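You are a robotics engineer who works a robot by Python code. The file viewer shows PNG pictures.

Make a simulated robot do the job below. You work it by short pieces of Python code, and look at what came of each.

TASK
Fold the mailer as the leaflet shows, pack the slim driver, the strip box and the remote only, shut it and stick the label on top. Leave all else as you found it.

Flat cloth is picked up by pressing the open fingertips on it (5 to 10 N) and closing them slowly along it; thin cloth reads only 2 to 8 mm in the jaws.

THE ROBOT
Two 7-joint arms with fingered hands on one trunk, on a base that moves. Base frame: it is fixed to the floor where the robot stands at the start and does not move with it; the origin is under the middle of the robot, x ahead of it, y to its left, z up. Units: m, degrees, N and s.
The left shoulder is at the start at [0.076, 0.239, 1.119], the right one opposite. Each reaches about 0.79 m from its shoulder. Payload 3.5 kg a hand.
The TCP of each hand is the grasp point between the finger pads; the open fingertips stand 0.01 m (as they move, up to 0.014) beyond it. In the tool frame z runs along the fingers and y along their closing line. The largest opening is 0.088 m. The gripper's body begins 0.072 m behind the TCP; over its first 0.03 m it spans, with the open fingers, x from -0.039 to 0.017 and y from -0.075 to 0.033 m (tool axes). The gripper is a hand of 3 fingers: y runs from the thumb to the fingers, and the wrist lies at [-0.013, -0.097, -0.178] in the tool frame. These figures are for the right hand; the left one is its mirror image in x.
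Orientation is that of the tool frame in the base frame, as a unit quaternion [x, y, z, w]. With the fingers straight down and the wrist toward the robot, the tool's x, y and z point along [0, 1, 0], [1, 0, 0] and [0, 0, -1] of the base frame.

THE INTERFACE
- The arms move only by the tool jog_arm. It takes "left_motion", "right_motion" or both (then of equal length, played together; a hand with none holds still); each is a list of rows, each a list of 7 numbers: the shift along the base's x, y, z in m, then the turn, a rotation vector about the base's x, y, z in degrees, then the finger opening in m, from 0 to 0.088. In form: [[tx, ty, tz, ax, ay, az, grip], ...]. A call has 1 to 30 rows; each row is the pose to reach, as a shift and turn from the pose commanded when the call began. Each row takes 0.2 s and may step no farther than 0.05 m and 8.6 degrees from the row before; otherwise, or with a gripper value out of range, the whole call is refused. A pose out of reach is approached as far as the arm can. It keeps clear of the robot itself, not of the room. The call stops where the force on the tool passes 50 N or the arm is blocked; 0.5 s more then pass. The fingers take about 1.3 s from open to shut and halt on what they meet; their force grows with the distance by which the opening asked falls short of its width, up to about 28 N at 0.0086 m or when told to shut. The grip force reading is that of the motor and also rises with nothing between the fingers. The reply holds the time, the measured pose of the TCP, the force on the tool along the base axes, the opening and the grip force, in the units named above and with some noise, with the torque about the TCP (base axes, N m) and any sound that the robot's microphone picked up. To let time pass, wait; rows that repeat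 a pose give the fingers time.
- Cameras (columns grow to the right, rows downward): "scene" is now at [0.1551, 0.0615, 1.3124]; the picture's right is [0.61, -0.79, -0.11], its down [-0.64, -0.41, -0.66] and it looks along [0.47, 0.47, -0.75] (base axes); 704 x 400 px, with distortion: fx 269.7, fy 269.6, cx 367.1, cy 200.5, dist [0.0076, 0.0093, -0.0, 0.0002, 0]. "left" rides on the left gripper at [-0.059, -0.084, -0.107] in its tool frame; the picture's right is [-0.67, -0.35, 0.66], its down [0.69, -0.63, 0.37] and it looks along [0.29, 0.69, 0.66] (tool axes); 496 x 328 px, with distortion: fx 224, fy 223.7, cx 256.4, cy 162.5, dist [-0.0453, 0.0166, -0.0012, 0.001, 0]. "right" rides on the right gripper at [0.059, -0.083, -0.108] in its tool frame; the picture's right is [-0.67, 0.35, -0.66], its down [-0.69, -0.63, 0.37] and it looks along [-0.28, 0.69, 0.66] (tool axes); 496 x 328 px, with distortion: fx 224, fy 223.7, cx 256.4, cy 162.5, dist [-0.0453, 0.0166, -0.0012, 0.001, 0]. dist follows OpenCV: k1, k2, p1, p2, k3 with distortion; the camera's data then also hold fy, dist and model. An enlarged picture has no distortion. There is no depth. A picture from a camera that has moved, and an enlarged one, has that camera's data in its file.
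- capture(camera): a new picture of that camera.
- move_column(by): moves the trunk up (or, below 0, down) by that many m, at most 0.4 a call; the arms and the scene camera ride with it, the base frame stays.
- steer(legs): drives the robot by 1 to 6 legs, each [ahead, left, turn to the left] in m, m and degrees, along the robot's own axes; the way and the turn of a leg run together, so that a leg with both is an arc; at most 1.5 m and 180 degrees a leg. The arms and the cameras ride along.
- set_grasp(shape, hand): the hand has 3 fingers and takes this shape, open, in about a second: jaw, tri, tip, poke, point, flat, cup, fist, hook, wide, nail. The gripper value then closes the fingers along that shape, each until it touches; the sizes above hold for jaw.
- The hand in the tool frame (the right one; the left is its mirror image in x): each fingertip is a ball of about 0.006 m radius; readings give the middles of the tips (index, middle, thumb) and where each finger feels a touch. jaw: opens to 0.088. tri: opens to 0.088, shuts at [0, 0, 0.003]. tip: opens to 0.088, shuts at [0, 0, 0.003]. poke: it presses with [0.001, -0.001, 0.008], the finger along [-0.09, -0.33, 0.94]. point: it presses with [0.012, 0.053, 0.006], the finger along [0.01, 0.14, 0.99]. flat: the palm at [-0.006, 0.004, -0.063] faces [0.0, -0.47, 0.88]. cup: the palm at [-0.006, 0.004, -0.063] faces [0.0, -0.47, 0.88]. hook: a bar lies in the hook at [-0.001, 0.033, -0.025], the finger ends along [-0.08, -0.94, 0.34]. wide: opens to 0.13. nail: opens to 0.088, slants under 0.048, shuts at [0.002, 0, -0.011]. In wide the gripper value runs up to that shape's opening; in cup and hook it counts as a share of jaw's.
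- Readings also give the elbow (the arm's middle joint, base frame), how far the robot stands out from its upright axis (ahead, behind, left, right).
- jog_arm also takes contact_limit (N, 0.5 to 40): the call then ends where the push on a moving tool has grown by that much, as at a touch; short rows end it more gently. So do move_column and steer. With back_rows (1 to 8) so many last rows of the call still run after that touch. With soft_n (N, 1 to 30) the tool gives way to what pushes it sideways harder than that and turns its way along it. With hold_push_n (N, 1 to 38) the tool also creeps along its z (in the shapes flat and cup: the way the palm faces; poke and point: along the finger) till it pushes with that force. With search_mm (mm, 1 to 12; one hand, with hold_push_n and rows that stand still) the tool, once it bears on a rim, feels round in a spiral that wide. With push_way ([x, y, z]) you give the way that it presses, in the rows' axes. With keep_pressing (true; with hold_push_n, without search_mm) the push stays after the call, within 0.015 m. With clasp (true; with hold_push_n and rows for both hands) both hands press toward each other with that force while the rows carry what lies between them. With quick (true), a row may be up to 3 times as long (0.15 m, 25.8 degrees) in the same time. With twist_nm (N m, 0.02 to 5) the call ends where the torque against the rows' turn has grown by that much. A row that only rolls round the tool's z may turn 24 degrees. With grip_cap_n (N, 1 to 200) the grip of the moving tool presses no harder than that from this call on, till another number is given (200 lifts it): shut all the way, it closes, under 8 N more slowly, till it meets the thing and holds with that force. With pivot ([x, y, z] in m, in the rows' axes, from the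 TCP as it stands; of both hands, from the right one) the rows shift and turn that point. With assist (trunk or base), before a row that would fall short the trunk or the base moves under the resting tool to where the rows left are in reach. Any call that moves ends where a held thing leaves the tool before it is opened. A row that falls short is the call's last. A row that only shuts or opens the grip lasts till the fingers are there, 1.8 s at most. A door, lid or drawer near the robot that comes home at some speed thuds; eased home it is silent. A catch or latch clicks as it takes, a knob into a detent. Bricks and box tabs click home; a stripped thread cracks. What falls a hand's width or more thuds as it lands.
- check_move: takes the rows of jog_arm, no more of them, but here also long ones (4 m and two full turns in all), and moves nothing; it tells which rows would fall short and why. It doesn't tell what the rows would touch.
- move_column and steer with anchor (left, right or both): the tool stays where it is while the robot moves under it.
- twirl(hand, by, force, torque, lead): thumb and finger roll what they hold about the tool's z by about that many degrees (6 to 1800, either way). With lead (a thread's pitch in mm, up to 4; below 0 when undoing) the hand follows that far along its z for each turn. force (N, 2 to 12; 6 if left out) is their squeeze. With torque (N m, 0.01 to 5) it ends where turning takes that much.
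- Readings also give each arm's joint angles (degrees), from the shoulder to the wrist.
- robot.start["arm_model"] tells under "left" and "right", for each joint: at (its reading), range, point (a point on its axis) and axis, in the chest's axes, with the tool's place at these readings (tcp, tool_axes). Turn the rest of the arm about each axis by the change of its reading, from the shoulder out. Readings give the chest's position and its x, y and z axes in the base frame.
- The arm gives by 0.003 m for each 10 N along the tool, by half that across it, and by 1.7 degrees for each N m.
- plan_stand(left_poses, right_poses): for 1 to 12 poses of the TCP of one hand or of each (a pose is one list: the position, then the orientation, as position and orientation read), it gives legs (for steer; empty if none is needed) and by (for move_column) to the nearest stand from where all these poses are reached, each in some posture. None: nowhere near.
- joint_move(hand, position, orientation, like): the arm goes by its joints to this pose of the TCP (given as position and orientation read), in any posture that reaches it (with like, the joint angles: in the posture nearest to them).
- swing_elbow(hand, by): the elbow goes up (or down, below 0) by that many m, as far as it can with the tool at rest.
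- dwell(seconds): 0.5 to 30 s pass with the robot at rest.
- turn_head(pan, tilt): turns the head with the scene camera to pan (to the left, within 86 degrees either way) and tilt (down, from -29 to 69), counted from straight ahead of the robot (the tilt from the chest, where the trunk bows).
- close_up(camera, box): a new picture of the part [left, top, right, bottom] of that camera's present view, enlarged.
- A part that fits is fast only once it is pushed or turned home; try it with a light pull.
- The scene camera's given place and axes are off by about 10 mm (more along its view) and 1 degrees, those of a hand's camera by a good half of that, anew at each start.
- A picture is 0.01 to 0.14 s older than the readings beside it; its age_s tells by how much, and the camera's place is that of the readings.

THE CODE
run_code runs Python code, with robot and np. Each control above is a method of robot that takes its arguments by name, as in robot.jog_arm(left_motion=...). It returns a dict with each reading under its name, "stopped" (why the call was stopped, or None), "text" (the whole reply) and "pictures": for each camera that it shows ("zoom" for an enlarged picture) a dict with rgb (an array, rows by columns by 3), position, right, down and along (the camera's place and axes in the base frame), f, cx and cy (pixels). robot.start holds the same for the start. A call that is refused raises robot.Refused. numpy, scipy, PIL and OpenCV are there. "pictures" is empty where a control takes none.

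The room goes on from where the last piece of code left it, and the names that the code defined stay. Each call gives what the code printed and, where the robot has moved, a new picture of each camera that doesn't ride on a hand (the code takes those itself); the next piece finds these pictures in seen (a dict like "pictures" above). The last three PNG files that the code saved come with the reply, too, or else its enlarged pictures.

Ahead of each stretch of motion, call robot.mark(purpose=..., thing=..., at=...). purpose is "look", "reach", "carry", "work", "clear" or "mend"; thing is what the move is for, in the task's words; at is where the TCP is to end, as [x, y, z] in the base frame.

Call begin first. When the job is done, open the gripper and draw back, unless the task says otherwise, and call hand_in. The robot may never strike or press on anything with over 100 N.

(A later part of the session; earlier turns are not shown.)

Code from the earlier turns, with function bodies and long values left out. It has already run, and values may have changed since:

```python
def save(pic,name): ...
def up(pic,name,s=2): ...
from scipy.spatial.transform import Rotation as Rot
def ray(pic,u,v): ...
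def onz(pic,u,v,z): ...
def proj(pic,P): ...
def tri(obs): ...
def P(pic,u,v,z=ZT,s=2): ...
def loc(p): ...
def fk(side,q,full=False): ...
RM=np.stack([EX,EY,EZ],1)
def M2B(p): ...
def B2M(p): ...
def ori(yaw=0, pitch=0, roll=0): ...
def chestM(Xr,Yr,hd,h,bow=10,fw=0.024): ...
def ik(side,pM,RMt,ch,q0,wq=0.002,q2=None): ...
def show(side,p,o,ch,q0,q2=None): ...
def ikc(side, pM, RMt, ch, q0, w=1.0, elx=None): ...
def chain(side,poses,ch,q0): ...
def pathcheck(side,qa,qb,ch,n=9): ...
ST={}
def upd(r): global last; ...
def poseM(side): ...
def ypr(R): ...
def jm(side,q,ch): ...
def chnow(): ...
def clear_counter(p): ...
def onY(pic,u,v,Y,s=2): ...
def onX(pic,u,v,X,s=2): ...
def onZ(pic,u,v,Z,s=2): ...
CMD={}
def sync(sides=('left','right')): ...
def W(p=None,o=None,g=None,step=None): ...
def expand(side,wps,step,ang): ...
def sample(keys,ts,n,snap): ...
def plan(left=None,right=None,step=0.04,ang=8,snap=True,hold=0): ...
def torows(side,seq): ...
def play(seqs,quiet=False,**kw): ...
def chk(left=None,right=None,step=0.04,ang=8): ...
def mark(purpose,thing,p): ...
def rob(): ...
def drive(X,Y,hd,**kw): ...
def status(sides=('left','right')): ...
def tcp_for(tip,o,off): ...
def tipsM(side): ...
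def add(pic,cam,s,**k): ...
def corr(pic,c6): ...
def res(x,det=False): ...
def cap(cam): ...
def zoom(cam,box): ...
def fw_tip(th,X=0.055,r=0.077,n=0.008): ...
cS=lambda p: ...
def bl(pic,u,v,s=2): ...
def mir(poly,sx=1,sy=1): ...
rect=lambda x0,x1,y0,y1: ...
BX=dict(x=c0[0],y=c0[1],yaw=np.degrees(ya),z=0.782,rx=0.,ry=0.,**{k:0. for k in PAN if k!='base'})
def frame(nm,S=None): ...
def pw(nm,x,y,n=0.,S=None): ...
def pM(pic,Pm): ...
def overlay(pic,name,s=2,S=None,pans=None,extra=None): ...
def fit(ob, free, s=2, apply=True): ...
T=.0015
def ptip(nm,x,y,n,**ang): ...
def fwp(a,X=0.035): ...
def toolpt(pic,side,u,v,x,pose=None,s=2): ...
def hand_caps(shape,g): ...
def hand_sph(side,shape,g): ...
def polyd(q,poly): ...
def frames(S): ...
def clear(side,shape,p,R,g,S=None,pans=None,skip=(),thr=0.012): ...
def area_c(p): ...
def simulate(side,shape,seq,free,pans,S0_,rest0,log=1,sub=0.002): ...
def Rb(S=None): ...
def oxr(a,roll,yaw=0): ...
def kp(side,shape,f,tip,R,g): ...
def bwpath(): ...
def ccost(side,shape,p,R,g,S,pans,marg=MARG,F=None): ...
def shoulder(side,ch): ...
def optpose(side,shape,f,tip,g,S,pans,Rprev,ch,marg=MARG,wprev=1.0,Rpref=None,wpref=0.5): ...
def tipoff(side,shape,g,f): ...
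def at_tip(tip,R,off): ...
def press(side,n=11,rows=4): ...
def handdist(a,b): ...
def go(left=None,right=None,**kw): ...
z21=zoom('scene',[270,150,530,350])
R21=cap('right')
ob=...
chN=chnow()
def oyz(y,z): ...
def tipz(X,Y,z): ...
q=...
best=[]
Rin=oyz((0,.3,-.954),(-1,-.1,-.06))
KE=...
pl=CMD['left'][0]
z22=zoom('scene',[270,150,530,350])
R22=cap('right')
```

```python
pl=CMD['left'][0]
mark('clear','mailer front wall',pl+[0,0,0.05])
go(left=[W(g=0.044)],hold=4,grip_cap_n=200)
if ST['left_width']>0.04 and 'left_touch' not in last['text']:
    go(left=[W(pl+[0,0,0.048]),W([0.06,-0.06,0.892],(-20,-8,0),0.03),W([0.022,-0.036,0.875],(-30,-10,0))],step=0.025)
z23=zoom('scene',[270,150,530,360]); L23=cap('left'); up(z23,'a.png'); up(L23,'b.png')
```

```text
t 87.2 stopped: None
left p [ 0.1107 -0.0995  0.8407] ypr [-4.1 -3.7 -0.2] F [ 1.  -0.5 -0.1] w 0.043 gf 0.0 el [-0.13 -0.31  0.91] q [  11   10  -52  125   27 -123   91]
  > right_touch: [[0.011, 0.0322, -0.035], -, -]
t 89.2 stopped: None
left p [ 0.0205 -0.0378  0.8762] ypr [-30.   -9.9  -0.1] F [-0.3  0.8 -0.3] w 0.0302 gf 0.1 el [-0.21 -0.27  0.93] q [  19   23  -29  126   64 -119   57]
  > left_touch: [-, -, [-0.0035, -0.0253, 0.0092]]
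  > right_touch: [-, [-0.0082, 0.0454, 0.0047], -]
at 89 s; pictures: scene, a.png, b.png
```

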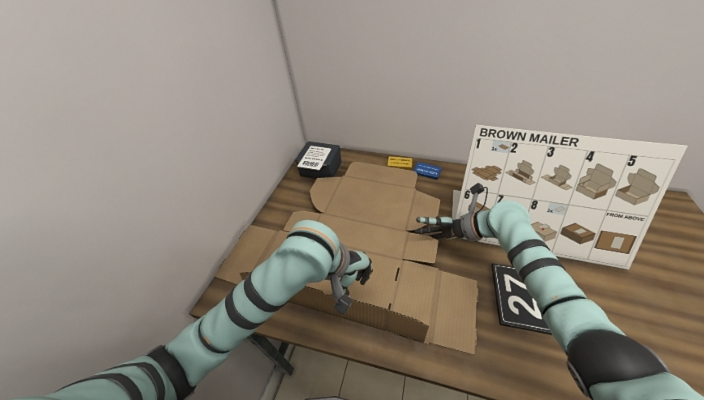

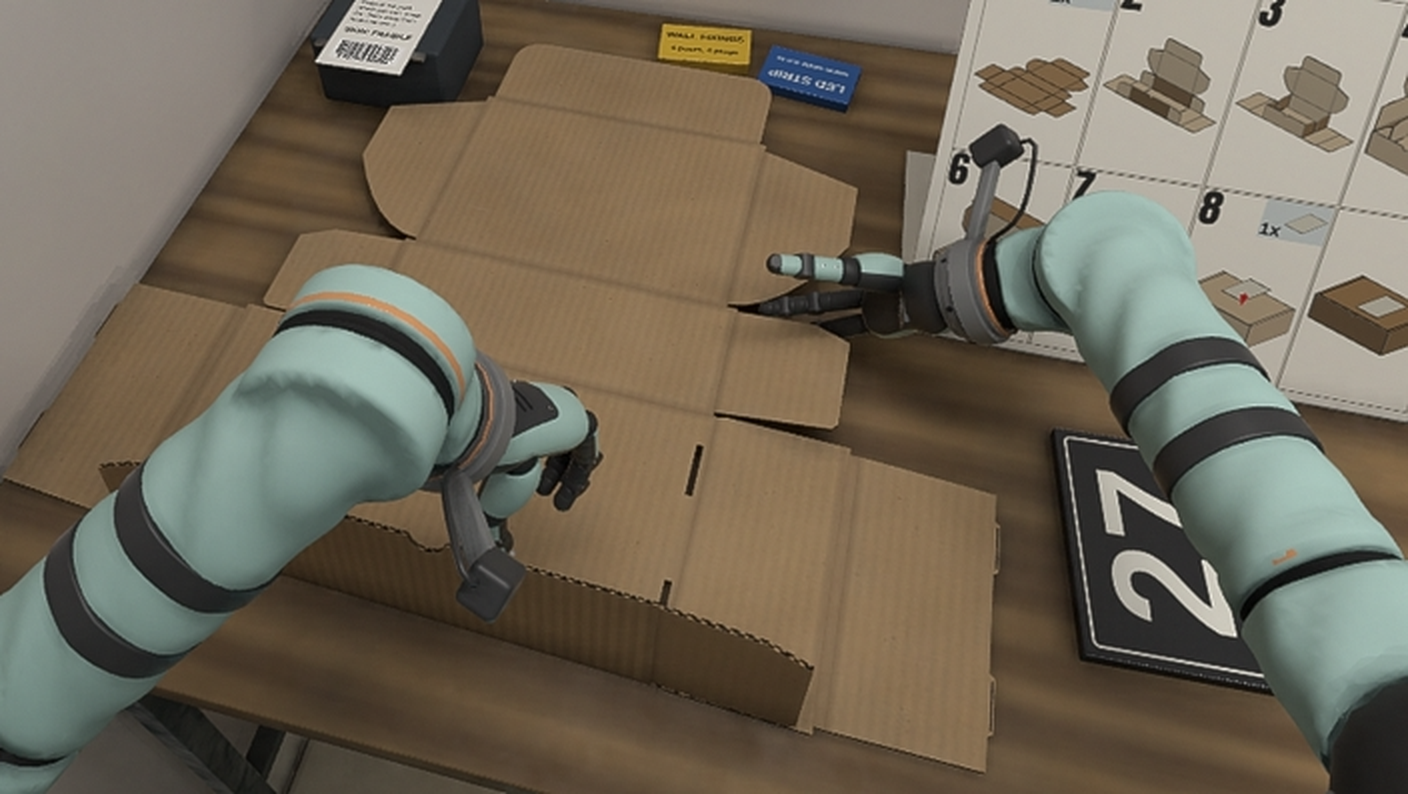

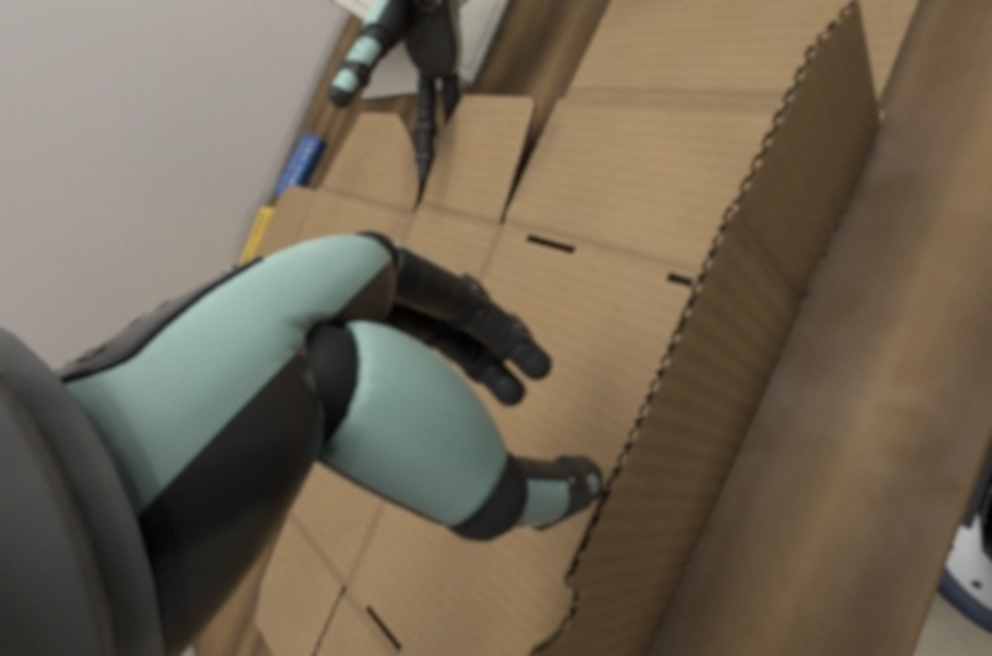

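```python
R23=cap('right'); up(R23,'a.png')
ob=[(z23,'iR',(.313,.0805,T),(996,495)),(z23,'iR',(.313,-.0805,T),(986,771)),(z23,'sR',(.2205,.0875,T),(851,448)),(z23,'sL',(-.2205,.0875,T),(249,304)),(z23,'iL',(-.313,.0805,T),(136,283)),(z23,'base',(.127,.0635,T),(700,446)),(z23,'base',(.127,.029,T),(689,494)),(z23,'base',(.127,-.029,T),(668,581)),
(z23,'lid',(.1227,.343,T),(767,147)),(z23,'lid',(-.1227,.343,T),(490,96)),(z23,'wL',(-.2,.248,T),(363,156)),(z23,'wR',(.2,.309,T),(857,189)),(z23,'eFR',(.212,-.157),(813,668)),(z23,'eFL',(-.212,-.157),(100,465)),(z23,'fw',(-.011,-.1735),(407,534)),(z23,'lid',(.1227,.175,T),(728,304)),(z23,'base',(.131,.089,T),(715,413)),(z23,'eBR',(.212,.157,T),(849,344)),(z23,'eBR',(.208,.091,T),(834,427)),
(L23,'base',(.127,.0635,T),(528,238)),(L23,'base',(.127,.029,T),(573,249)),(L23,'base',(-.127,.0635,T),(368,608)),(L23,'base',(-.127,.029,T),(398,648)),(L23,'eBR',(.208,.091,T),(533,98)),(L23,'eFR',(.212,-.157),(856,2)),(L23,'fw',(.011,-.1735),(570,580)),(L23,'base',(.131,.089,T),(503,222))]
BX.update(z=0.79,rx=4,ry=-2,bw=0,wR=3,lid=-3,fw=100,eBR=10,yaw=-3,x=-0.02,y=0.02)
fit(ob,['x','y','z','yaw','rx','ry','fw','bw','lid','wR','eBR','sL'])
for nm in ('eBR','lid'):
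    R_,t_=frame(nm); print('R tips in',nm,(tipsM('right')-t_)@R_)
R_,t_=frame('fw'); print('L tips in fw frame',(tipsM('left')-t_)@R_)
print(clear('right','jaw',*poseM('right'),0.088,thr=0.012))
```

```text
{'x': -0.0266, 'y': 0.0135, 'z': 0.7895, 'yaw': -3.932, 'rx': 3.2835, 'ry': -0.6327, 'fw': 101.0295, 'bw': 2.0646, 'lid': -4.4022, 'wR': 3.8299, 'eBR': 11.5018, 'sL': 1.3358} res mm [ 1.1 -0.8  0.7  0.3 -0.8  0.2  0.6 -0.7  0.2  0.1  1.   0.2  0.7  0.3
  0.7  1.2  0.2 -0.3 -0.4  0.6  1.  -0.7  1.   0.1  0.8  0.7  0.5 -0.6
  0.3  1.4  0.2  1.1  0.2  0.6  1.5 -1.4 -1.6  0.6 -0.5 -0.1  0.   0.8
 -0.6  0.8  0.9  1.5 -0.7  3.8 -1.7 -0.2 -0.4  3.2 -2.   1.4]
R tips in eBR [[ 0.1491  0.1802 -0.0035]
 [ 0.1495  0.1661 -0.0085]
 [ 0.1709  0.1556  0.0903]]
R tips in lid [[ 0.1494  0.1801  0.0009]
 [ 0.1508  0.1665 -0.005 ]
 [ 0.1521  0.1482  0.095 ]]
L tips in fw frame [[ 0.065  -0.1792  0.0439]
 [ 0.0518 -0.1792  0.0496]
 [ 0.042  -0.1826  0.0075]]
{('itip', 'bw'): 11.9, ('itip', 'wR'): -3.3, ('mtip', 'wR'): 10.1, ('index', 'wR'): 4.0, ('mid', 'eBR'): 3.3, ('itip', 'eBR'): 3.2, ('mtip', 'eBR'): -0.4, ('index', 'eBR'): 9.3, ('palm', 'eBR'): 5.1, ('mid', 'table'): 9.9, ('mtip', 'table'): 10.5}
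at 89 s; pictures: a.png
```

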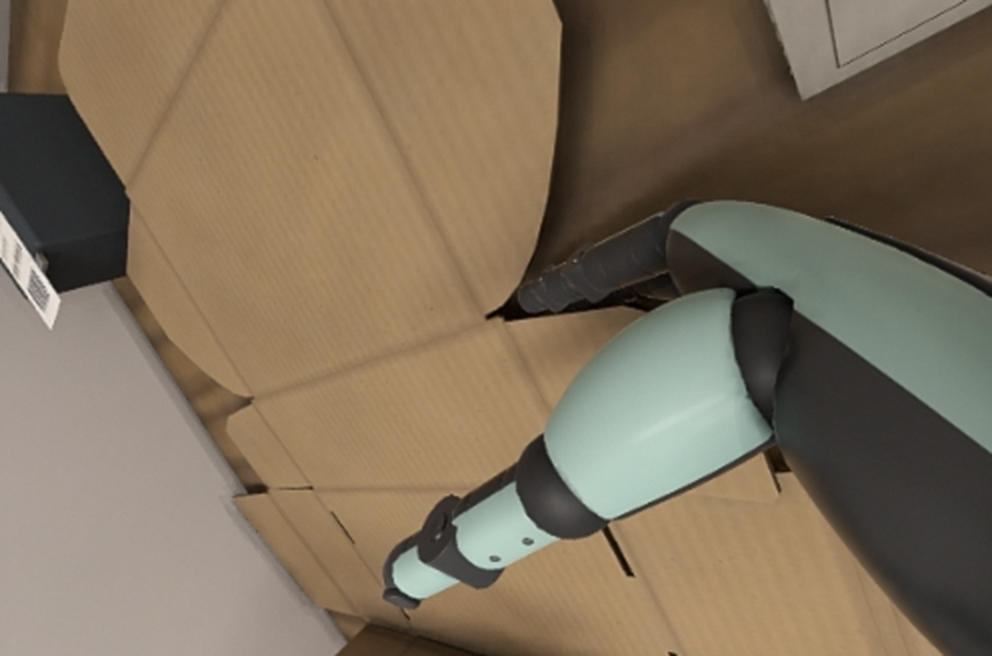

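```python
pl=CMD['left'][0]; Lh=np.array([0.030,-0.010,0.7985])
mark('reach','mailer base',Lh)
go(left=[W([0.028,-0.012,0.876]),W(Lh+[0,0,0.02]),W(Lh,step=0.008)],step=0.025)
press('left',12); status(['right'])
z24=zoom('scene',[270,150,530,360]); R24=cap('right'); up(z24,'a.png'); up(R24,'b.png')
```

```text
t 91.1 stopped: None
left p [ 0.0303 -0.0119  0.7997] ypr [-29.9  -9.8  -0.1] F [0.3 0.2 3.5] w 0.0313 gf 0.0 el [-0.2  -0.27  0.93] q [ 18  22 -33 111  50 -97  44]
  > left_touch: [[-0.0069, 0.0221, 0.01], [0.0109, 0.019, 0.0094], -]
  > right_touch: [-, [-0.0092, 0.0466, 0.0029], -]
t 92.4 stopped: None
left p [ 0.0311 -0.0105  0.795 ] ypr [-29.9  -9.4  -0.4] F [1.1 0.9 8.5] w 0.0313 gf 0.1 el [-0.2  -0.28  0.93] q [ 18  22 -33 110  49 -96  43]
  > left_touch: [[-0.0081, 0.0206, 0.0098], [0.0055, 0.0197, 0.0102], -]
  > right_touch: [-, [-0.0084, 0.0469, 0.0052], -]
t 92.4 stopped: None
right p [0.1364 0.1629 0.85  ] ypr [-83.  -86.6  17.5] F [-0.6 -1.3 -3.5] w 0.0878 gf 0.2 el [ 0.39 -0.13  1.  ] q [ 47  12 -19  48  98 -79 102]
  > left_touch: [[-0.0081, 0.0206, 0.0098], [0.0055, 0.0197, 0.0102], -]
  > right_touch: [-, [-0.0084, 0.0469, 0.0052], -]
at 92 s; pictures: scene, a.png, b.png
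```

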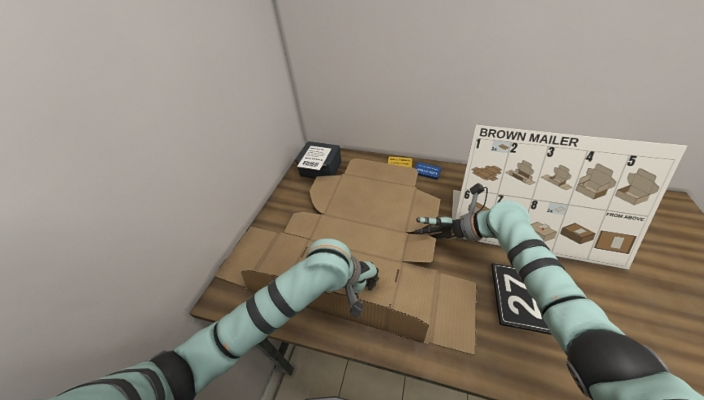

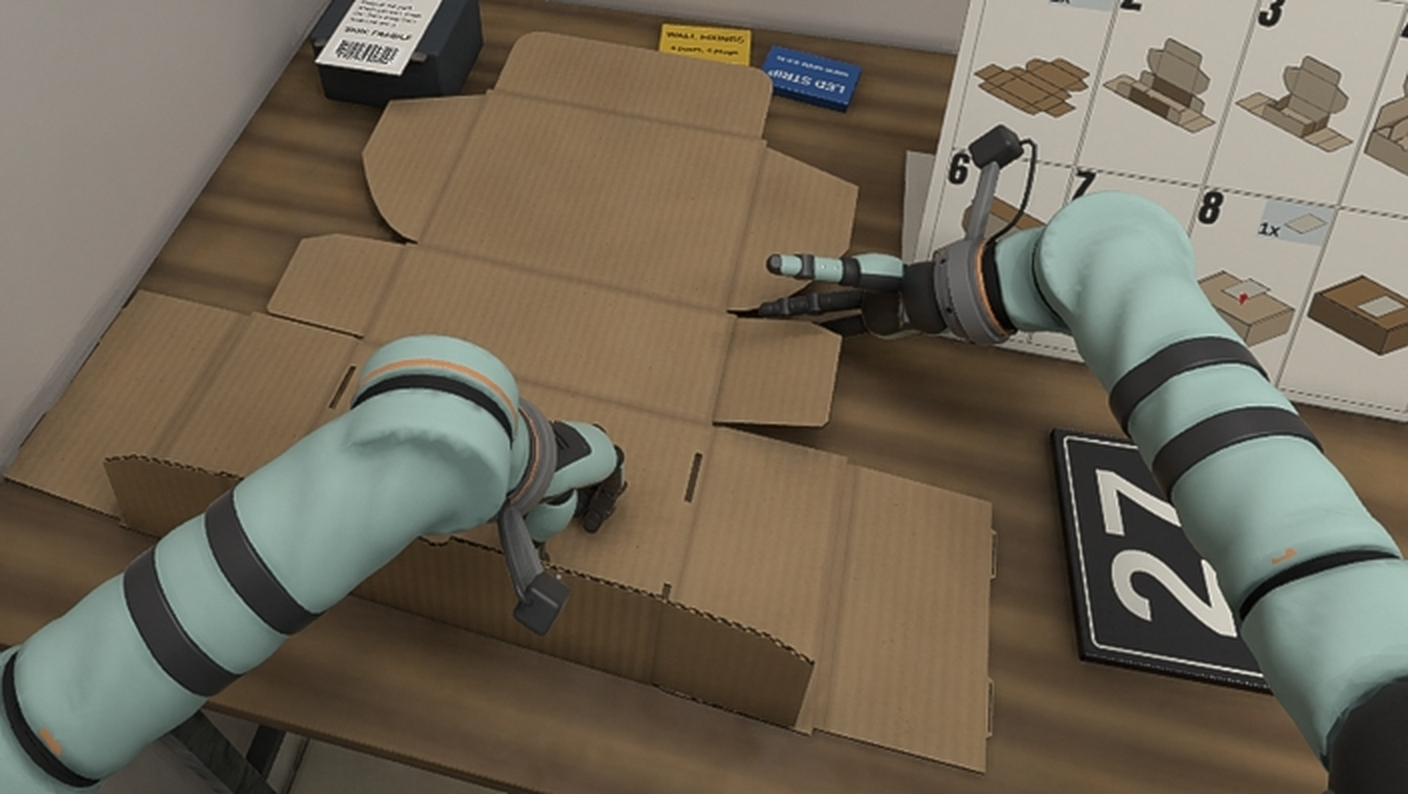

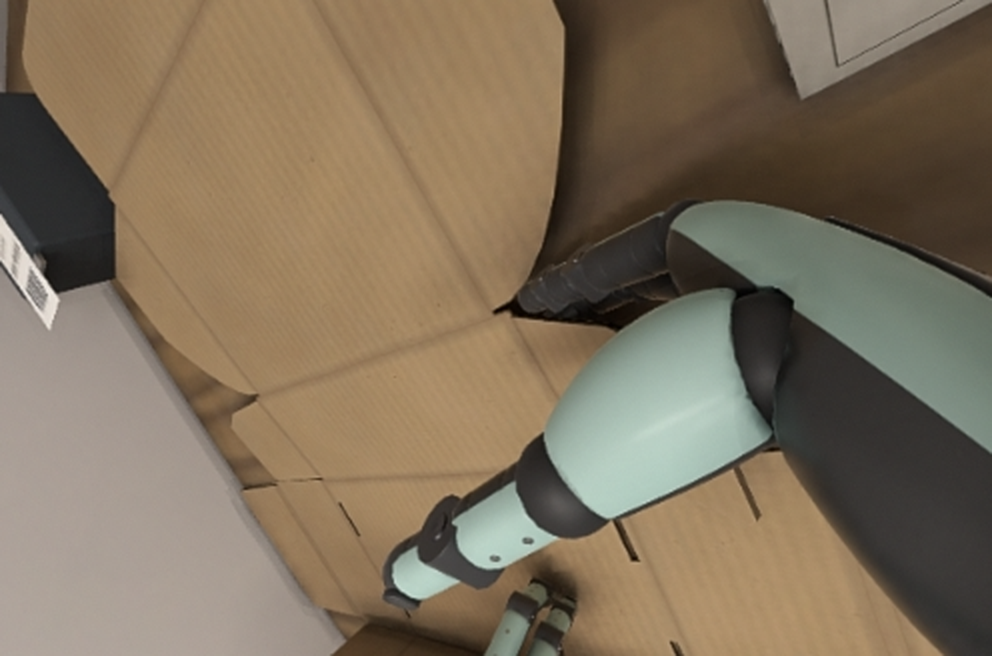

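```python
ob=[(z24,'iR',(.313,.0805,T),(991,502)),(z24,'iR',(.313,-.0805,T),(985,772)),(z24,'sR',(.2205,.0875,T),(848,457)),(z24,'sL',(-.2205,.0875,T),(253,312)),(z24,'iL',(-.313,.0805,T),(139,291)),(z24,'base',(.127,.0635,T),(699,454)),(z24,'base',(.127,.029,T),(688,501)),(z24,'base',(.127,-.029,T),(668,584)),(z24,'base',(-.127,.0635,T),(353,367)),
(z24,'lid',(.1227,.343,T),(767,141)),(z24,'lid',(-.1227,.343,T),(488,90)),(z24,'wL',(-.2,.248,T),(362,154)),(z24,'wR',(.2,.309,T),(858,186)),(z24,'eFR',(.212,-.157),(814,662)),(z24,'eFL',(-.212,-.157),(105,460)),(z24,'lid',(.1227,.175,T),(727,311)),(z24,'base',(.131,.089,T),(713,423)),(z24,'eBR',(.212,.157,T),(841,336)),(z24,'eBR',(.208,.091,T),(823,426)),
(R24,'lid',(.1227,.175,T),(493,312)),(R24,'wR',(.2,.309,T),(565,26)),(R24,'lid',(-.1227,.343,T),(109,194)),(R24,'base',(.127,.029,T),(635,560)),(R24,'base',(-.127,.0635,T),(340,503)),(R24,'eBR',(.208,.091,T),(758,519))]
BX.update(z=0.782,rx=0,ry=0,sL=0,bw=10,eBR=25)
fit(ob,['x','y','yaw','fw','bw','lid','wR','eBR'])
for nm in ('eBR','lid','bw'):
    R_,t_=frame(nm); print('R tips in',nm,(tipsM('right')-t_)@R_)
print(clear('right','jaw',*poseM('right'),0.088,thr=0.008))
print(Rb().T@poseM('right')[1])
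```

```text
{'x': -0.027, 'y': 0.0146, 'yaw': -3.8333, 'fw': 100.5412, 'bw': 8.8315, 'lid': -2.6573, 'wR': -6.1768, 'eBR': 23.9233} res mm [ -1.    0.2  -1.3  -0.7  -2.    0.    0.7  -0.3   2.5   1.1   0.5  -0.3
   0.4  -0.8   0.1   0.9   0.2  -0.7  -0.1   0.   -0.6  -0.8   0.7   0.
  -2.7   9.3   0.3   1.    0.4  -0.7  -0.4   0.6   0.1  -0.3   1.2   1.4
  -0.5   0.9   2.    3.7 -30.2 -86.7   0.9   2.1   1.1   0.    1.2  -1.8
  -1.4   0.6]
R tips in eBR [[ 0.152   0.1806 -0.0003]
 [ 0.1507  0.167  -0.0041]
 [ 0.1933  0.1603  0.0875]]
R tips in lid [[0.1502 0.1802 0.009 ]
 [0.1506 0.1668 0.0043]
 [0.1524 0.1554 0.1048]]
R tips in bw [[0.1502 0.1806 0.0087]
 [0.1506 0.167  0.0046]
 [0.1524 0.1603 0.1056]]
{('itip', 'wR'): 4.2, ('index', 'wR'): 6.7, ('mid', 'eBR'): 5.0, ('itip', 'eBR'): 2.9, ('mtip', 'eBR'): -4.2}
[[-0.1799  0.0019 -0.9837]
 [ 0.9367  0.3057 -0.1707]
 [ 0.3004 -0.9521 -0.0568]]
at 92 s; pictures: none, as the robot has not moved
```

```python
MT=np.array(ST['right_fingertips'][1]); R0_=poseM('right')[1]; print(MT)
def RxB(a): return Rot.from_rotvec(Rb()@[np.radians(a),0,0]).as_matrix()
def kmid(th,X,Y,n,a):
    R=RxB(a)@R0_; return (ptip('bw',X,Y,n,bw=th)-R@MT,R,0.088)
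K1=[kmid(9,.1506,.167,.0046,0),kmid(20,.149,.162,.003,0),kmid(34,.144,.162,0.0,2),kmid(44,.135,.166,-.005,8),kmid(54,.124,.180,-.008,24),kmid(68,.122,.186,-.008,48),kmid(84,.122,.186,-.008,66),kmid(100,.122,.186,-.008,80)]
Ssim=dict(BX); Ssim.update(eBR=36,wR=0)
outs,rest=simulate('right','jaw',K1,['bw','lid','wR','eBR'],['bw','lid','tuck','wR','wL','eBR','eBL'],Ssim,{'wR':3,'eBR':5},sub=0.003)
q=np.array(ST['right_joint angles']); chN=chnow()
for k,S in zip(K1,outs):
    q,e,er,el,wr=ik('right',k[0],k[1],chN,q); print(q.round(0),round(e,3),el.round(2),wr.round(2),handdist(('jaw',*poseM('left'),0.03),('jaw',*k)),clear('left','jaw',*poseM('left'),0.03,S,pans=['bw','lid','tuck'],thr=0.03),{a:b for a,b in clear('right','jaw',*k,S,thr=0.03).items() if a[1] in('LEAF','table','sR','iR','eFR')})
```

```text
[-0.0089  0.0508  0.0044]
0 {'bw': 10, 'lid': -5, 'wR': 3, 'eBR': 31} {('itip', 'wR'): -0.0, ('mtip', 'eBR'): -0.2}
1 {'bw': 14, 'lid': -5, 'wR': 3, 'eBR': 49} {('itip', 'eBR'): -0.3, ('mtip', 'eBR'): -0.1}
2 {'bw': 0, 'lid': 0, 'wR': 3, 'eBR': 84} {('itip', 'eBR'): -0.2, ('mtip', 'eBR'): 2.8}
3 {'bw': 0, 'lid': 0, 'wR': 3, 'eBR': 94} {('itip', 'eBR'): -0.2, ('mtip', 'eBR'): 2.0}
4 {'bw': 0, 'lid': 0, 'wR': 3, 'eBR': 100} {('itip', 'eBR'): -0.1, ('mtip', 'eBR'): 0.7}
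5 {'bw': 0, 'lid': 0, 'wR': 3, 'eBR': 96} {('mtip', 'eBR'): -0.3}
6 {'bw': 0, 'lid': 0, 'wR': 3, 'eBR': 63} {}
7 {'bw': 0, 'lid': 0, 'wR': 3, 'eBR': 63} {}
rest {'bw': 0, 'lid': 0, 'wR': 3, 'eBR': 63}
[ 47.  12. -19.  47.  98. -79. 101.] 0.0 [ 0.39 -0.13  1.  ] [0.31 0.14 0.95] (np.float64(0.138), 'palm', 'ttip') {('mid', 'table'): 13.0, ('itip', 'table'): 2.0, ('thumb', 'table'): 27.7, ('mtip', 'table'): 1.9, ('ttip', 'table'): 8.8, ('index', 'table'): 13.1} {('mid', 'table'): 9.7, ('itip', 'table'): 14.8, ('mtip', 'table'): 10.3, ('index', 'table'): 14.2}
[ 45.  13. -20.  54.  98. -80. 106.] 0.0 [ 0.4  -0.14  1.  ] [0.31 0.13 0.96] (np.float64(0.133), 'palm', 'ttip') {('mid', 'table'): 13.0, ('itip', 'table'): 2.0, ('thumb', 'table'): 27.7, ('mtip', 'table'): 1.9, ('ttip', 'table'): 8.8, ('index', 'table'): 13.1} {('mid', 'table'): 21.0, ('itip', 'table'): 26.1, ('mtip', 'table'): 21.6, ('index', 'table'): 25.5}
[ 43.  14. -21.  62.  96. -79. 110.] 0.0 [ 0.4  -0.15  0.99] [0.3  0.12 0.97] (np.float64(0.126), 'palm', 'ttip') {('mid', 'table'): 13.0, ('itip', 'table'): 2.0, ('thumb', 'table'): 27.7, ('mtip', 'table'): 1.9, ('ttip', 'table'): 8.8, ('index', 'table'): 13.1} {}
[ 40.  14. -21.  68.  90. -75. 109.] 0.0 [ 0.41 -0.16  0.98] [0.29 0.1  0.98] (np.float64(0.116), 'palm', 'ttip') {('mid', 'table'): 13.0, ('itip', 'table'): 2.0, ('thumb', 'table'): 27.7, ('mtip', 'table'): 1.9, ('ttip', 'table'): 8.8, ('index', 'table'): 13.1} {}
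[ 33.  13. -21.  80.  78. -66. 101.] 0.0 [ 0.41 -0.19  0.96] [0.28 0.07 0.98] (np.float64(0.097), 'palm', 'ttip') {('mid', 'table'): 13.0, ('itip', 'table'): 2.0, ('thumb', 'table'): 27.7, ('mtip', 'table'): 1.9, ('ttip', 'table'): 8.8, ('index', 'table'): 13.1} {}
[ 22.  12. -23.  91.  65. -48.  80.] 0.0 [ 0.41 -0.25  0.93] [0.27 0.   0.96] (np.float64(0.062), 'palm', 'ttip') {('mid', 'table'): 13.0, ('itip', 'table'): 2.0, ('thumb', 'table'): 27.7, ('mtip', 'table'): 1.9, ('ttip', 'table'): 8.8, ('index', 'table'): 13.1} {}
[ 15.  15. -29.  96.  63. -28.  57.] 0.0 [ 0.43 -0.29  0.92] [ 0.27 -0.04  0.92] (np.float64(0.038), 'palm', 'ttip') {('mid', 'table'): 13.0, ('itip', 'table'): 2.0, ('thumb', 'table'): 27.7, ('mtip', 'table'): 1.9, ('ttip', 'table'): 8.8, ('index', 'table'): 13.1} {}
[  8.  12. -29.  95.  88. -20.  11.] 0.0 [ 0.41 -0.32  0.91] [ 0.27 -0.08  0.89] (np.float64(0.035), 'palm', 'ttip') {('mid', 'table'): 13.0, ('itip', 'table'): 2.0, ('thumb', 'table'): 27.7, ('mtip', 'table'): 1.9, ('ttip', 'table'): 8.8, ('index', 'table'): 13.1} {('wrist', 'eFR'): 24.6}
at 92 s; pictures: none, as the robot has not moved
```

```python
Ka=[kmid(18,.1505,.165,.0046,3),kmid(30,.150,.163,.0046,9),kmid(45,.150,.162,.0046,18)]
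Kb=[kmid(60,.150,.161,.0046,31),kmid(78,.150,.161,.0046,47),kmid(96,.150,.161,.0046,63)]
mark('work','mailer back wall',Kb[-1][0])
go(right=[W(*k) for k in Ka],step=0.012,hold=2); print(RM.T@np.array(ST['right_mean force'])); status(['left'])
z25=zoom('scene',[270,130,530,350]); R25=cap('right'); S=dict(BX); S.update(bw=45,eBR=30); overlay(z25,'a.png',S=S); up(R25,'b.png')
```

```text
t 94.7 stopped: None
right p [0.1316 0.1202 0.8842] ypr [-81.4 -82.4  35.2] F [ 1.1 -0.1 -0.3] w 0.0881 gf 0.1 el [ 0.42 -0.2   0.96] q [ 32  16 -21  80  84 -69 104]
  > left_touch: [[-0.0084, 0.021, 0.01], -, -]
  > right_touch: [[0.0061, 0.0492, 0.0067], -, -]
[ 0.5492  0.481  -0.32  ]
t 94.7 stopped: None
left p [ 0.0308 -0.0109  0.795 ] ypr [-29.8  -9.2  -0.4] F [-0.5  0.3 12.8] w 0.031 gf 0.0 el [-0.2  -0.28  0.93] q [ 18  22 -33 110  49 -96  43]
  > left_touch: [[-0.0084, 0.021, 0.01], -, -]
  > right_touch: [[0.0061, 0.0492, 0.0067], -, -]
at 95 s; pictures: scene, a.png, b.png
```

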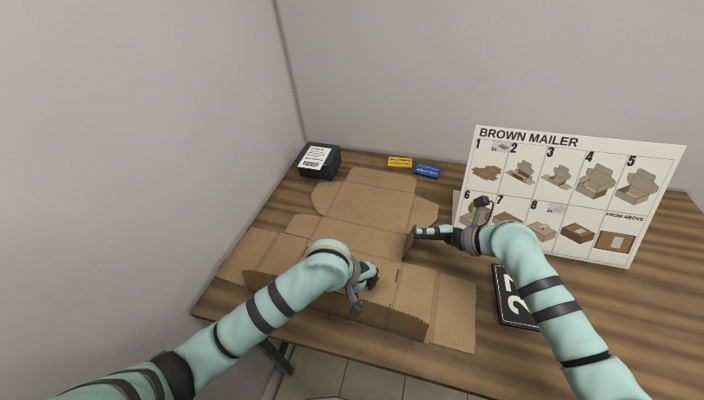

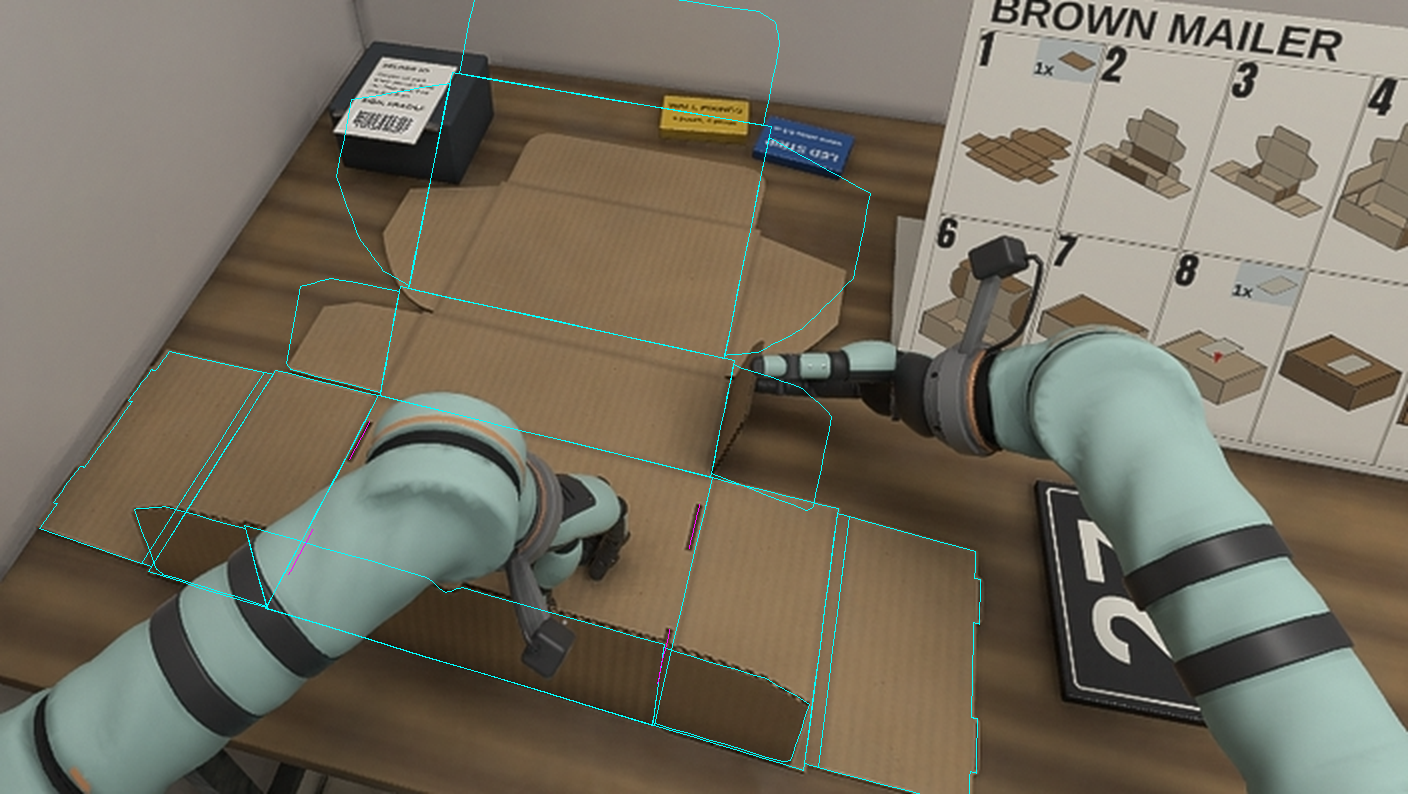

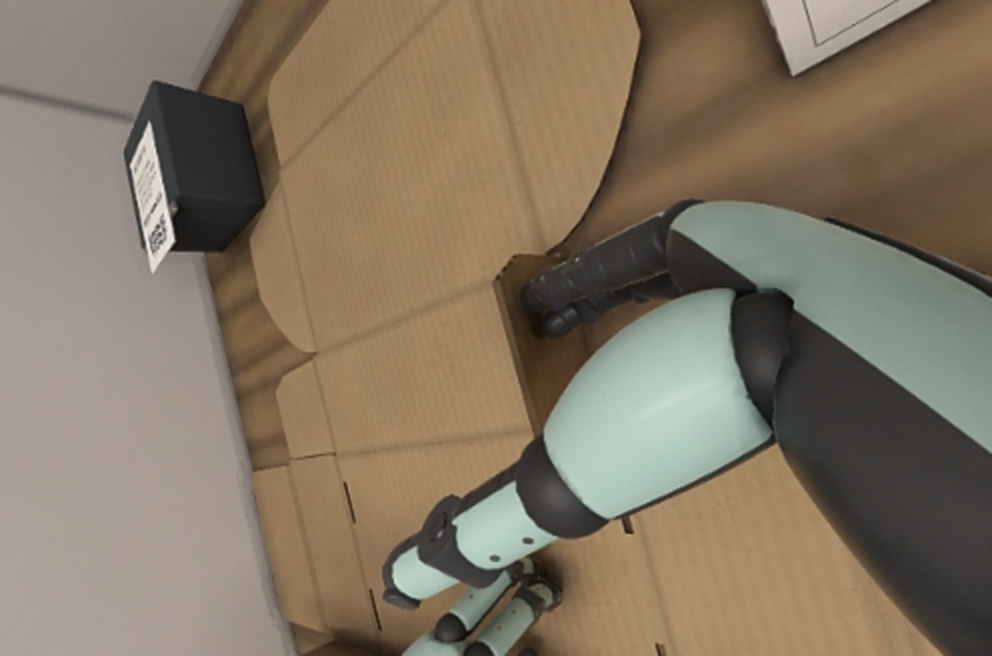

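```python
BX.update(bw=0,lid=0,wR=3,eBR=76)
fit([(R25,'eBR',(.212,.157),(497,279)),(R25,'eBR',(.187,.169),(513,255)),(z25,'eBR',(.212,.157),(755,352)),(R25,'base',(.127,.029,T),(629,532)),(R25,'base',(-.127,.0635,T),(347,482)),(R25,'base',(-.127,.029,T),(353,522)),(z25,'base',(.127,.0635,T),(699,505)),(z25,'base',(.127,.029,T),(689,549)),(z25,'iR',(.313,.0805,T),(976,550)),(z25,'lid',(.1227,.343,T),(761,231))],['x','y','yaw','eBR'])
def finpose(th,a,g,phi=72,dx=0,up_=0):
    R=RxB(a)@Rb()@ori(90,18,0); p=ptip('eBR',0.186,0.143,0,bw=th,eBR=phi)+Rb()@[dx,0,up_]
    return (p-R@[0,0,0.002],R,g)
Lp=('jaw',*poseM('left'),0.03); q=np.array(ST['right_joint angles']); chN=chnow()
pr,Rr,_=CMD['right']
way=[(pr+[0.03,-0.005,0.012],Rr,0.088),(pr+[0.06,-0.01,0.04],Rb()@ori(20,-20,45),0.088),finpose(0,10,0.088,dx=0.025,up_=0.065),finpose(0,10,0.088,dx=0.018,up_=0.0)]
S=dict(BX); S['eBR']=46
seq=plan(right=[W(*k) for k in way])['right']
for k in seq[::2]+[seq[-1]]:
    q,e,er,el,wr=ik('right',k[0],k[1],chN,q); print(q.round(0),round(e,3),el.round(2),handdist(Lp,('jaw',*k)),clear('right','jaw',*k,S,thr=0.015))
for th in (0,30,60,90):
    k=finpose(th,10+th*0.42,0.003); S=dict(BX); S.update(bw=th,eBR=72)
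    q,e,er,el,wr=ik('right',k[0],k[1],chN,q); print(th,q.round(0),round(e,3),el.round(2),handdist(Lp,('jaw',*k)),clear('right','jaw',*k,S,thr=0.015))
```

```text
{'x': -0.0273, 'y': 0.0144, 'yaw': -3.7596, 'eBR': 79.9659} res mm [-1.5  1.7  1.3  1.   2.7 -9.8  0.8  1.5 -1.6 -0.4  1.7 -0.6  0.3 -0.5
 -0.  -0.4 -0.3  0.3 -1.3 -0.4]
[ 31.  20. -20.  83.  88. -72. 105.] 0.0 [ 0.45 -0.2   0.96] (np.float64(0.128), 'palm', 'ttip') {('mid', 'eBR'): 5.2, ('itip', 'eBR'): 9.4, ('mtip', 'eBR'): 1.5, ('index', 'eBR'): 10.1}
[ 34.  21. -19.  80.  94. -77.  89.] 0.0 [ 0.45 -0.19  0.97] (np.float64(0.133), 'palm', 'ttip') {('mtip', 'eBR'): 12.9}
[ 37.  22. -19.  78.  98. -82.  75.] 0.0 [ 0.45 -0.17  0.98] (np.float64(0.14), 'palm', 'ttip') {}
[ 40.  23. -19.  75. 100. -87.  62.] 0.0 [ 0.45 -0.16  0.99] (np.float64(0.15), 'palm', 'ttip') {}
[ 43.  23. -19.  74. 102. -91.  50.] 0.0 [ 0.45 -0.15  1.01] (np.float64(0.161), 'palm', 'itip') {}
[ 44.  22. -19.  74. 101. -93.  36.] 0.0 [ 0.44 -0.14  1.01] (np.float64(0.159), 'palm', 'itip') {}
[ 45.  20. -18.  73.  99. -91.  20.] 0.0 [ 0.43 -0.14  1.01] (np.float64(0.154), 'palm', 'itip') {}
[ 45.  18. -17.  73.  97. -89.   4.] 0.0 [ 0.42 -0.14  1.01] (np.float64(0.148), 'palm', 'itip') {}
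[ 45.  17. -16.  72.  96. -88. -12.] 0.0 [ 0.41 -0.14  1.  ] (np.float64(0.141), 'palm', 'itip') {}
[ 45.  15. -15.  71.  95. -87. -28.] 0.0 [ 0.41 -0.14  1.  ] (np.float64(0.134), 'palm', 'itip') {}
[ 45.  13. -15.  70.  95. -86. -45.] 0.0 [ 0.4  -0.14  1.  ] (np.float64(0.126), 'palm', 'itip') {}
[ 43.   9. -14.  59.  93. -80. -59.] 0.0 [ 0.38 -0.15  0.99] (np.float64(0.11), 'palm', 'index') {}
[ 43.   9. -14.  59.  93. -80. -59.] 0.0 [ 0.38 -0.15  0.99] (np.float64(0.11), 'palm', 'index') {}
0 [ 45.   8. -15.  57.  91. -78. -59.] 0.0 [ 0.37 -0.15  0.99] (np.float64(0.112), 'palm', 'index') {('mid', 'eBR'): 10.9, ('itip', 'eBR'): -1.0, ('thumb', 'eBR'): 9.0, ('mtip', 'eBR'): -0.2, ('ttip', 'eBR'): 0.2, ('index', 'eBR'): 10.1}
30 [ 32.   9. -17.  81.  81. -74. -57.] 0.0 [ 0.39 -0.2   0.95] (np.float64(0.078), 'palm', 'index') {('mid', 'eBR'): 10.0, ('itip', 'eBR'): -0.5, ('thumb', 'eBR'): 9.0, ('mtip', 'eBR'): -1.1, ('ttip', 'eBR'): 0.2, ('index', 'eBR'): 10.6}
60 [ 20.   8. -20.  96.  70. -67. -65.] 0.0 [ 0.39 -0.26  0.92] (np.float64(0.043), 'palm', 'index') {('mid', 'eBR'): 8.7, ('itip', 'eBR'): -0.1, ('thumb', 'eBR'): 9.3, ('mtip', 'eBR'): -1.9, ('ttip', 'eBR'): 0.1, ('index', 'eBR'): 10.6}
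90 [  9.   7. -24. 102.  63. -54. -82.] 0.0 [ 0.39 -0.32  0.91] (np.float64(0.027), 'palm', 'index') {('mid', 'eBR'): 7.0, ('itip', 'eBR'): 0.2, ('thumb', 'eBR'): 9.9, ('mtip', 'eBR'): -2.7, ('ttip', 'eBR'): -0.1, ('index', 'eBR'): 10.2}
at 95 s; pictures: none, as the robot has not moved
```

```python
mark('mend','mailer back ear',way[-1][0])
go(right=[W(*k) for k in way],snap=False,hold=1)
R26=cap('right'); z26=zoom('scene',[300,170,520,330]); S=dict(BX); S['eBR']=48
overlay(R26,'a.png',S=S,pans=['eBR','bw','sR'],extra=list(tipsM('right'))); overlay(z26,'b.png',S=S,pans=['eBR'])
```

```text
t 100.5 stopped: None
right p [0.148  0.1459 0.8358] ypr [86.4 18.2 -9.6] F [-0.   0.2 -0.7] w 0.0872 gf 0.0 el [ 0.39 -0.15  0.99] q [ 44  12 -19  59  96 -77 -59]
  > left_touch: [[-0.0076, 0.0224, 0.0105], -, -]
at 101 s; pictures: scene, a.png, b.png
```

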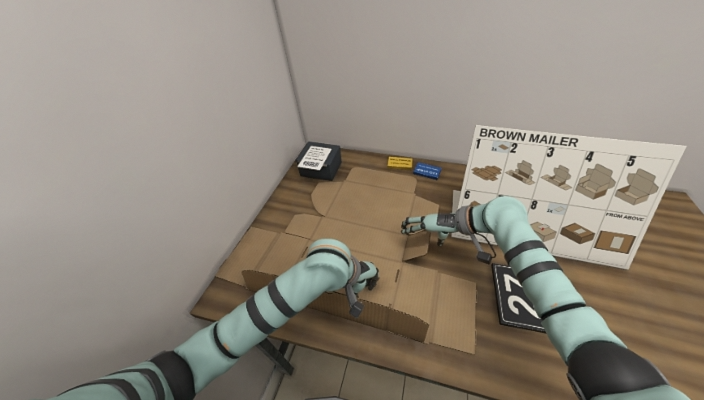

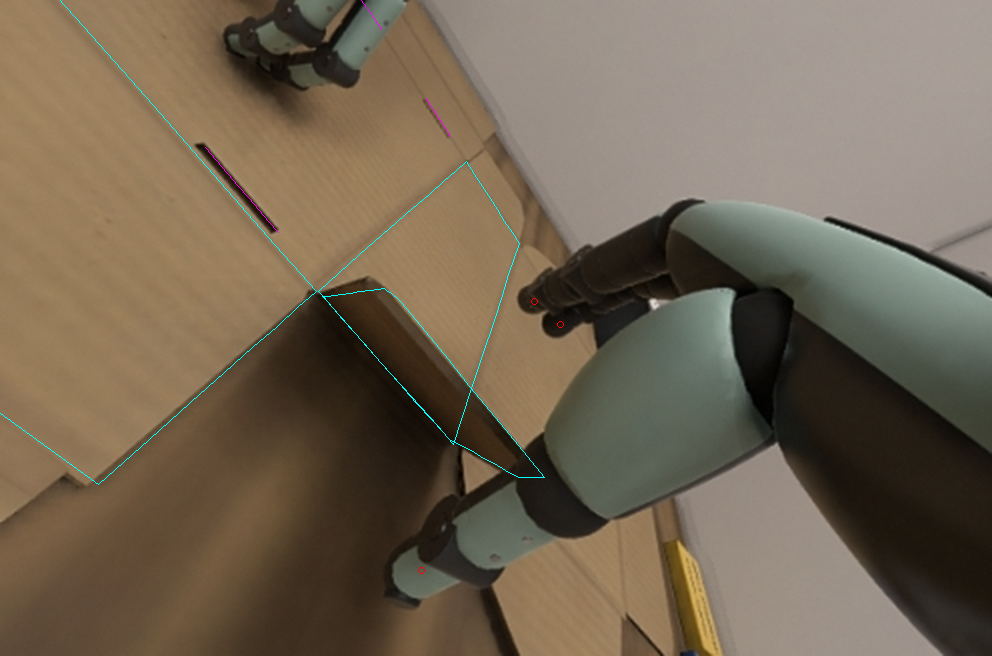

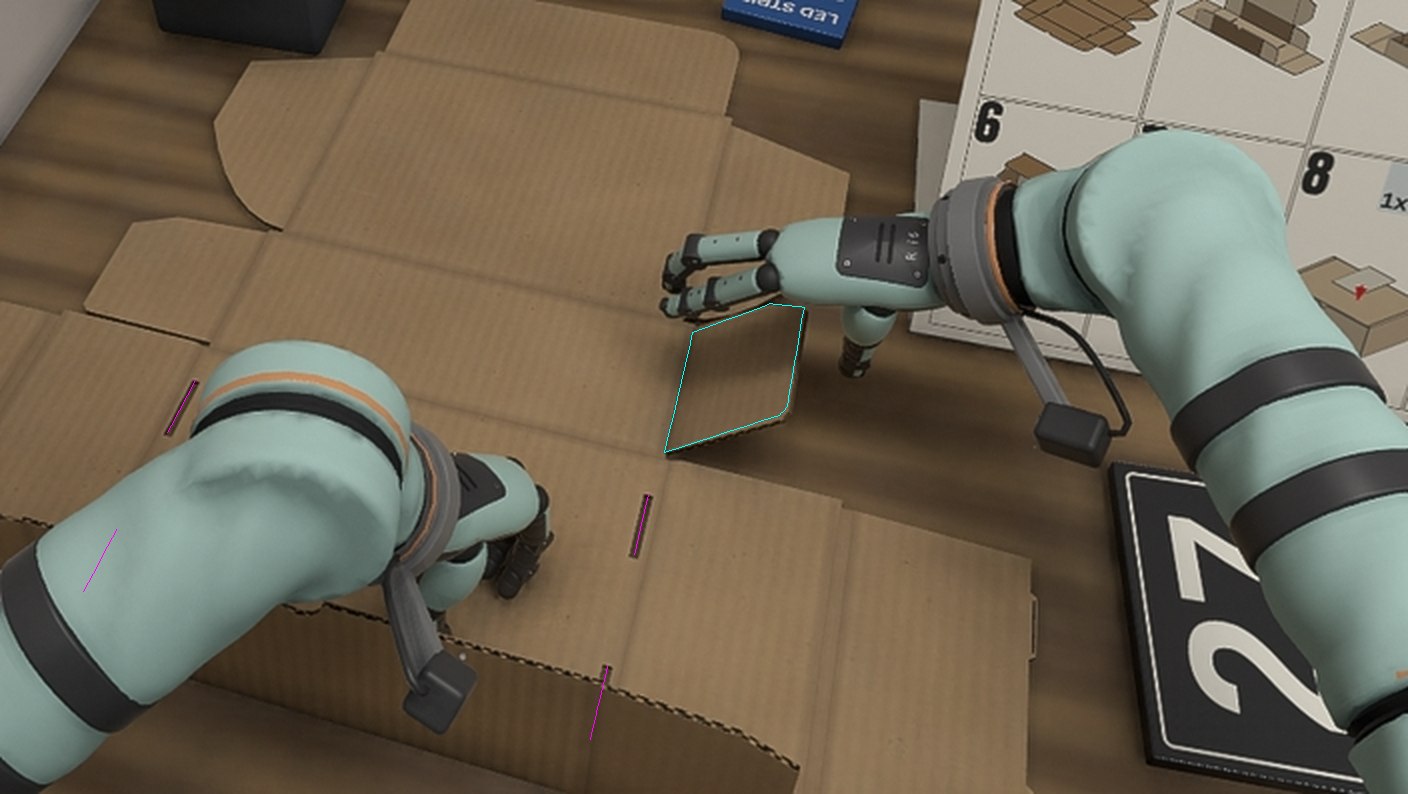

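```python
k=finpose(0,10,0.0)
go(right=[W(k[0]+[0.006,0,0],k[1],0.04),W(*k)],hold=6,grip_cap_n=12)
print(ST['right_gripper_force'])
arc=[finpose(th,10+th*0.42,0.0) for th in (12,24,36,48)]
mark('work','mailer back wall',finpose(90,48,0)[0])
go(right=[W(*k) for k in arc],step=0.012,hold=2); print(RM.T@np.array(ST['right_mean force'])); status(['left'])
z27=zoom('scene',[270,130,530,350]); R27=cap('right'); S=dict(BX); S.update(bw=48,eBR=72); overlay(z27,'a.png',S=S); overlay(R27,'b.png',S=S,pans=['eBR','bw'])
```

```text
t 103.2 stopped: None
right p [0.1296 0.1475 0.8356] ypr [86.4 18.2 -9.6] F [ 1.2  0.1 -0.8] w 0.0067 gf 11.8 el [ 0.38 -0.14  1.  ] q [ 45  10 -19  57  95 -75 -59]
  > left_touch: [[-0.0085, 0.0223, 0.0093], -, -]
  > right_touch: [[0.0046, -0.0039, 0.0026], [-0.0091, -0.0045, 0.0016], [-0.0007, -0.0069, 0.0005]]
11.8
t 105.4 stopped: None
right p [0.1261 0.0916 0.8605] ypr [ 86.4  17.9 -29.9] F [ 2.3  5.1 -0.7] w 0.0 gf 12.2 el [ 0.42 -0.22  0.94] q [ 28  15 -26  92  76 -63 -58]
  > left_touch: [[-0.0076, 0.0205, 0.0101], -, -]
  > right_touch: [[0.0075, -0.0052, 0.0018], [-0.0081, -0.0071, 0.0029], [0.0, -0.009, 0.0027]]
[1.8717 4.8786 0.07  ]
t 105.4 stopped: None
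left p [ 0.0303 -0.0119  0.7969] ypr [-29.9  -9.4  -0.4] F [ 0.1 -2.1 15. ] w 0.0304 gf 0.1 el [-0.2  -0.28  0.93] q [ 18  22 -33 110  49 -96  43]
  > left_touch: [[-0.0076, 0.0205, 0.0101], -, -]
  > right_touch: [[0.0075, -0.0052, 0.0018], [-0.0081, -0.0071, 0.0029], [0.0, -0.009, 0.0027]]
at 105 s; pictures: scene, a.png, b.png
```

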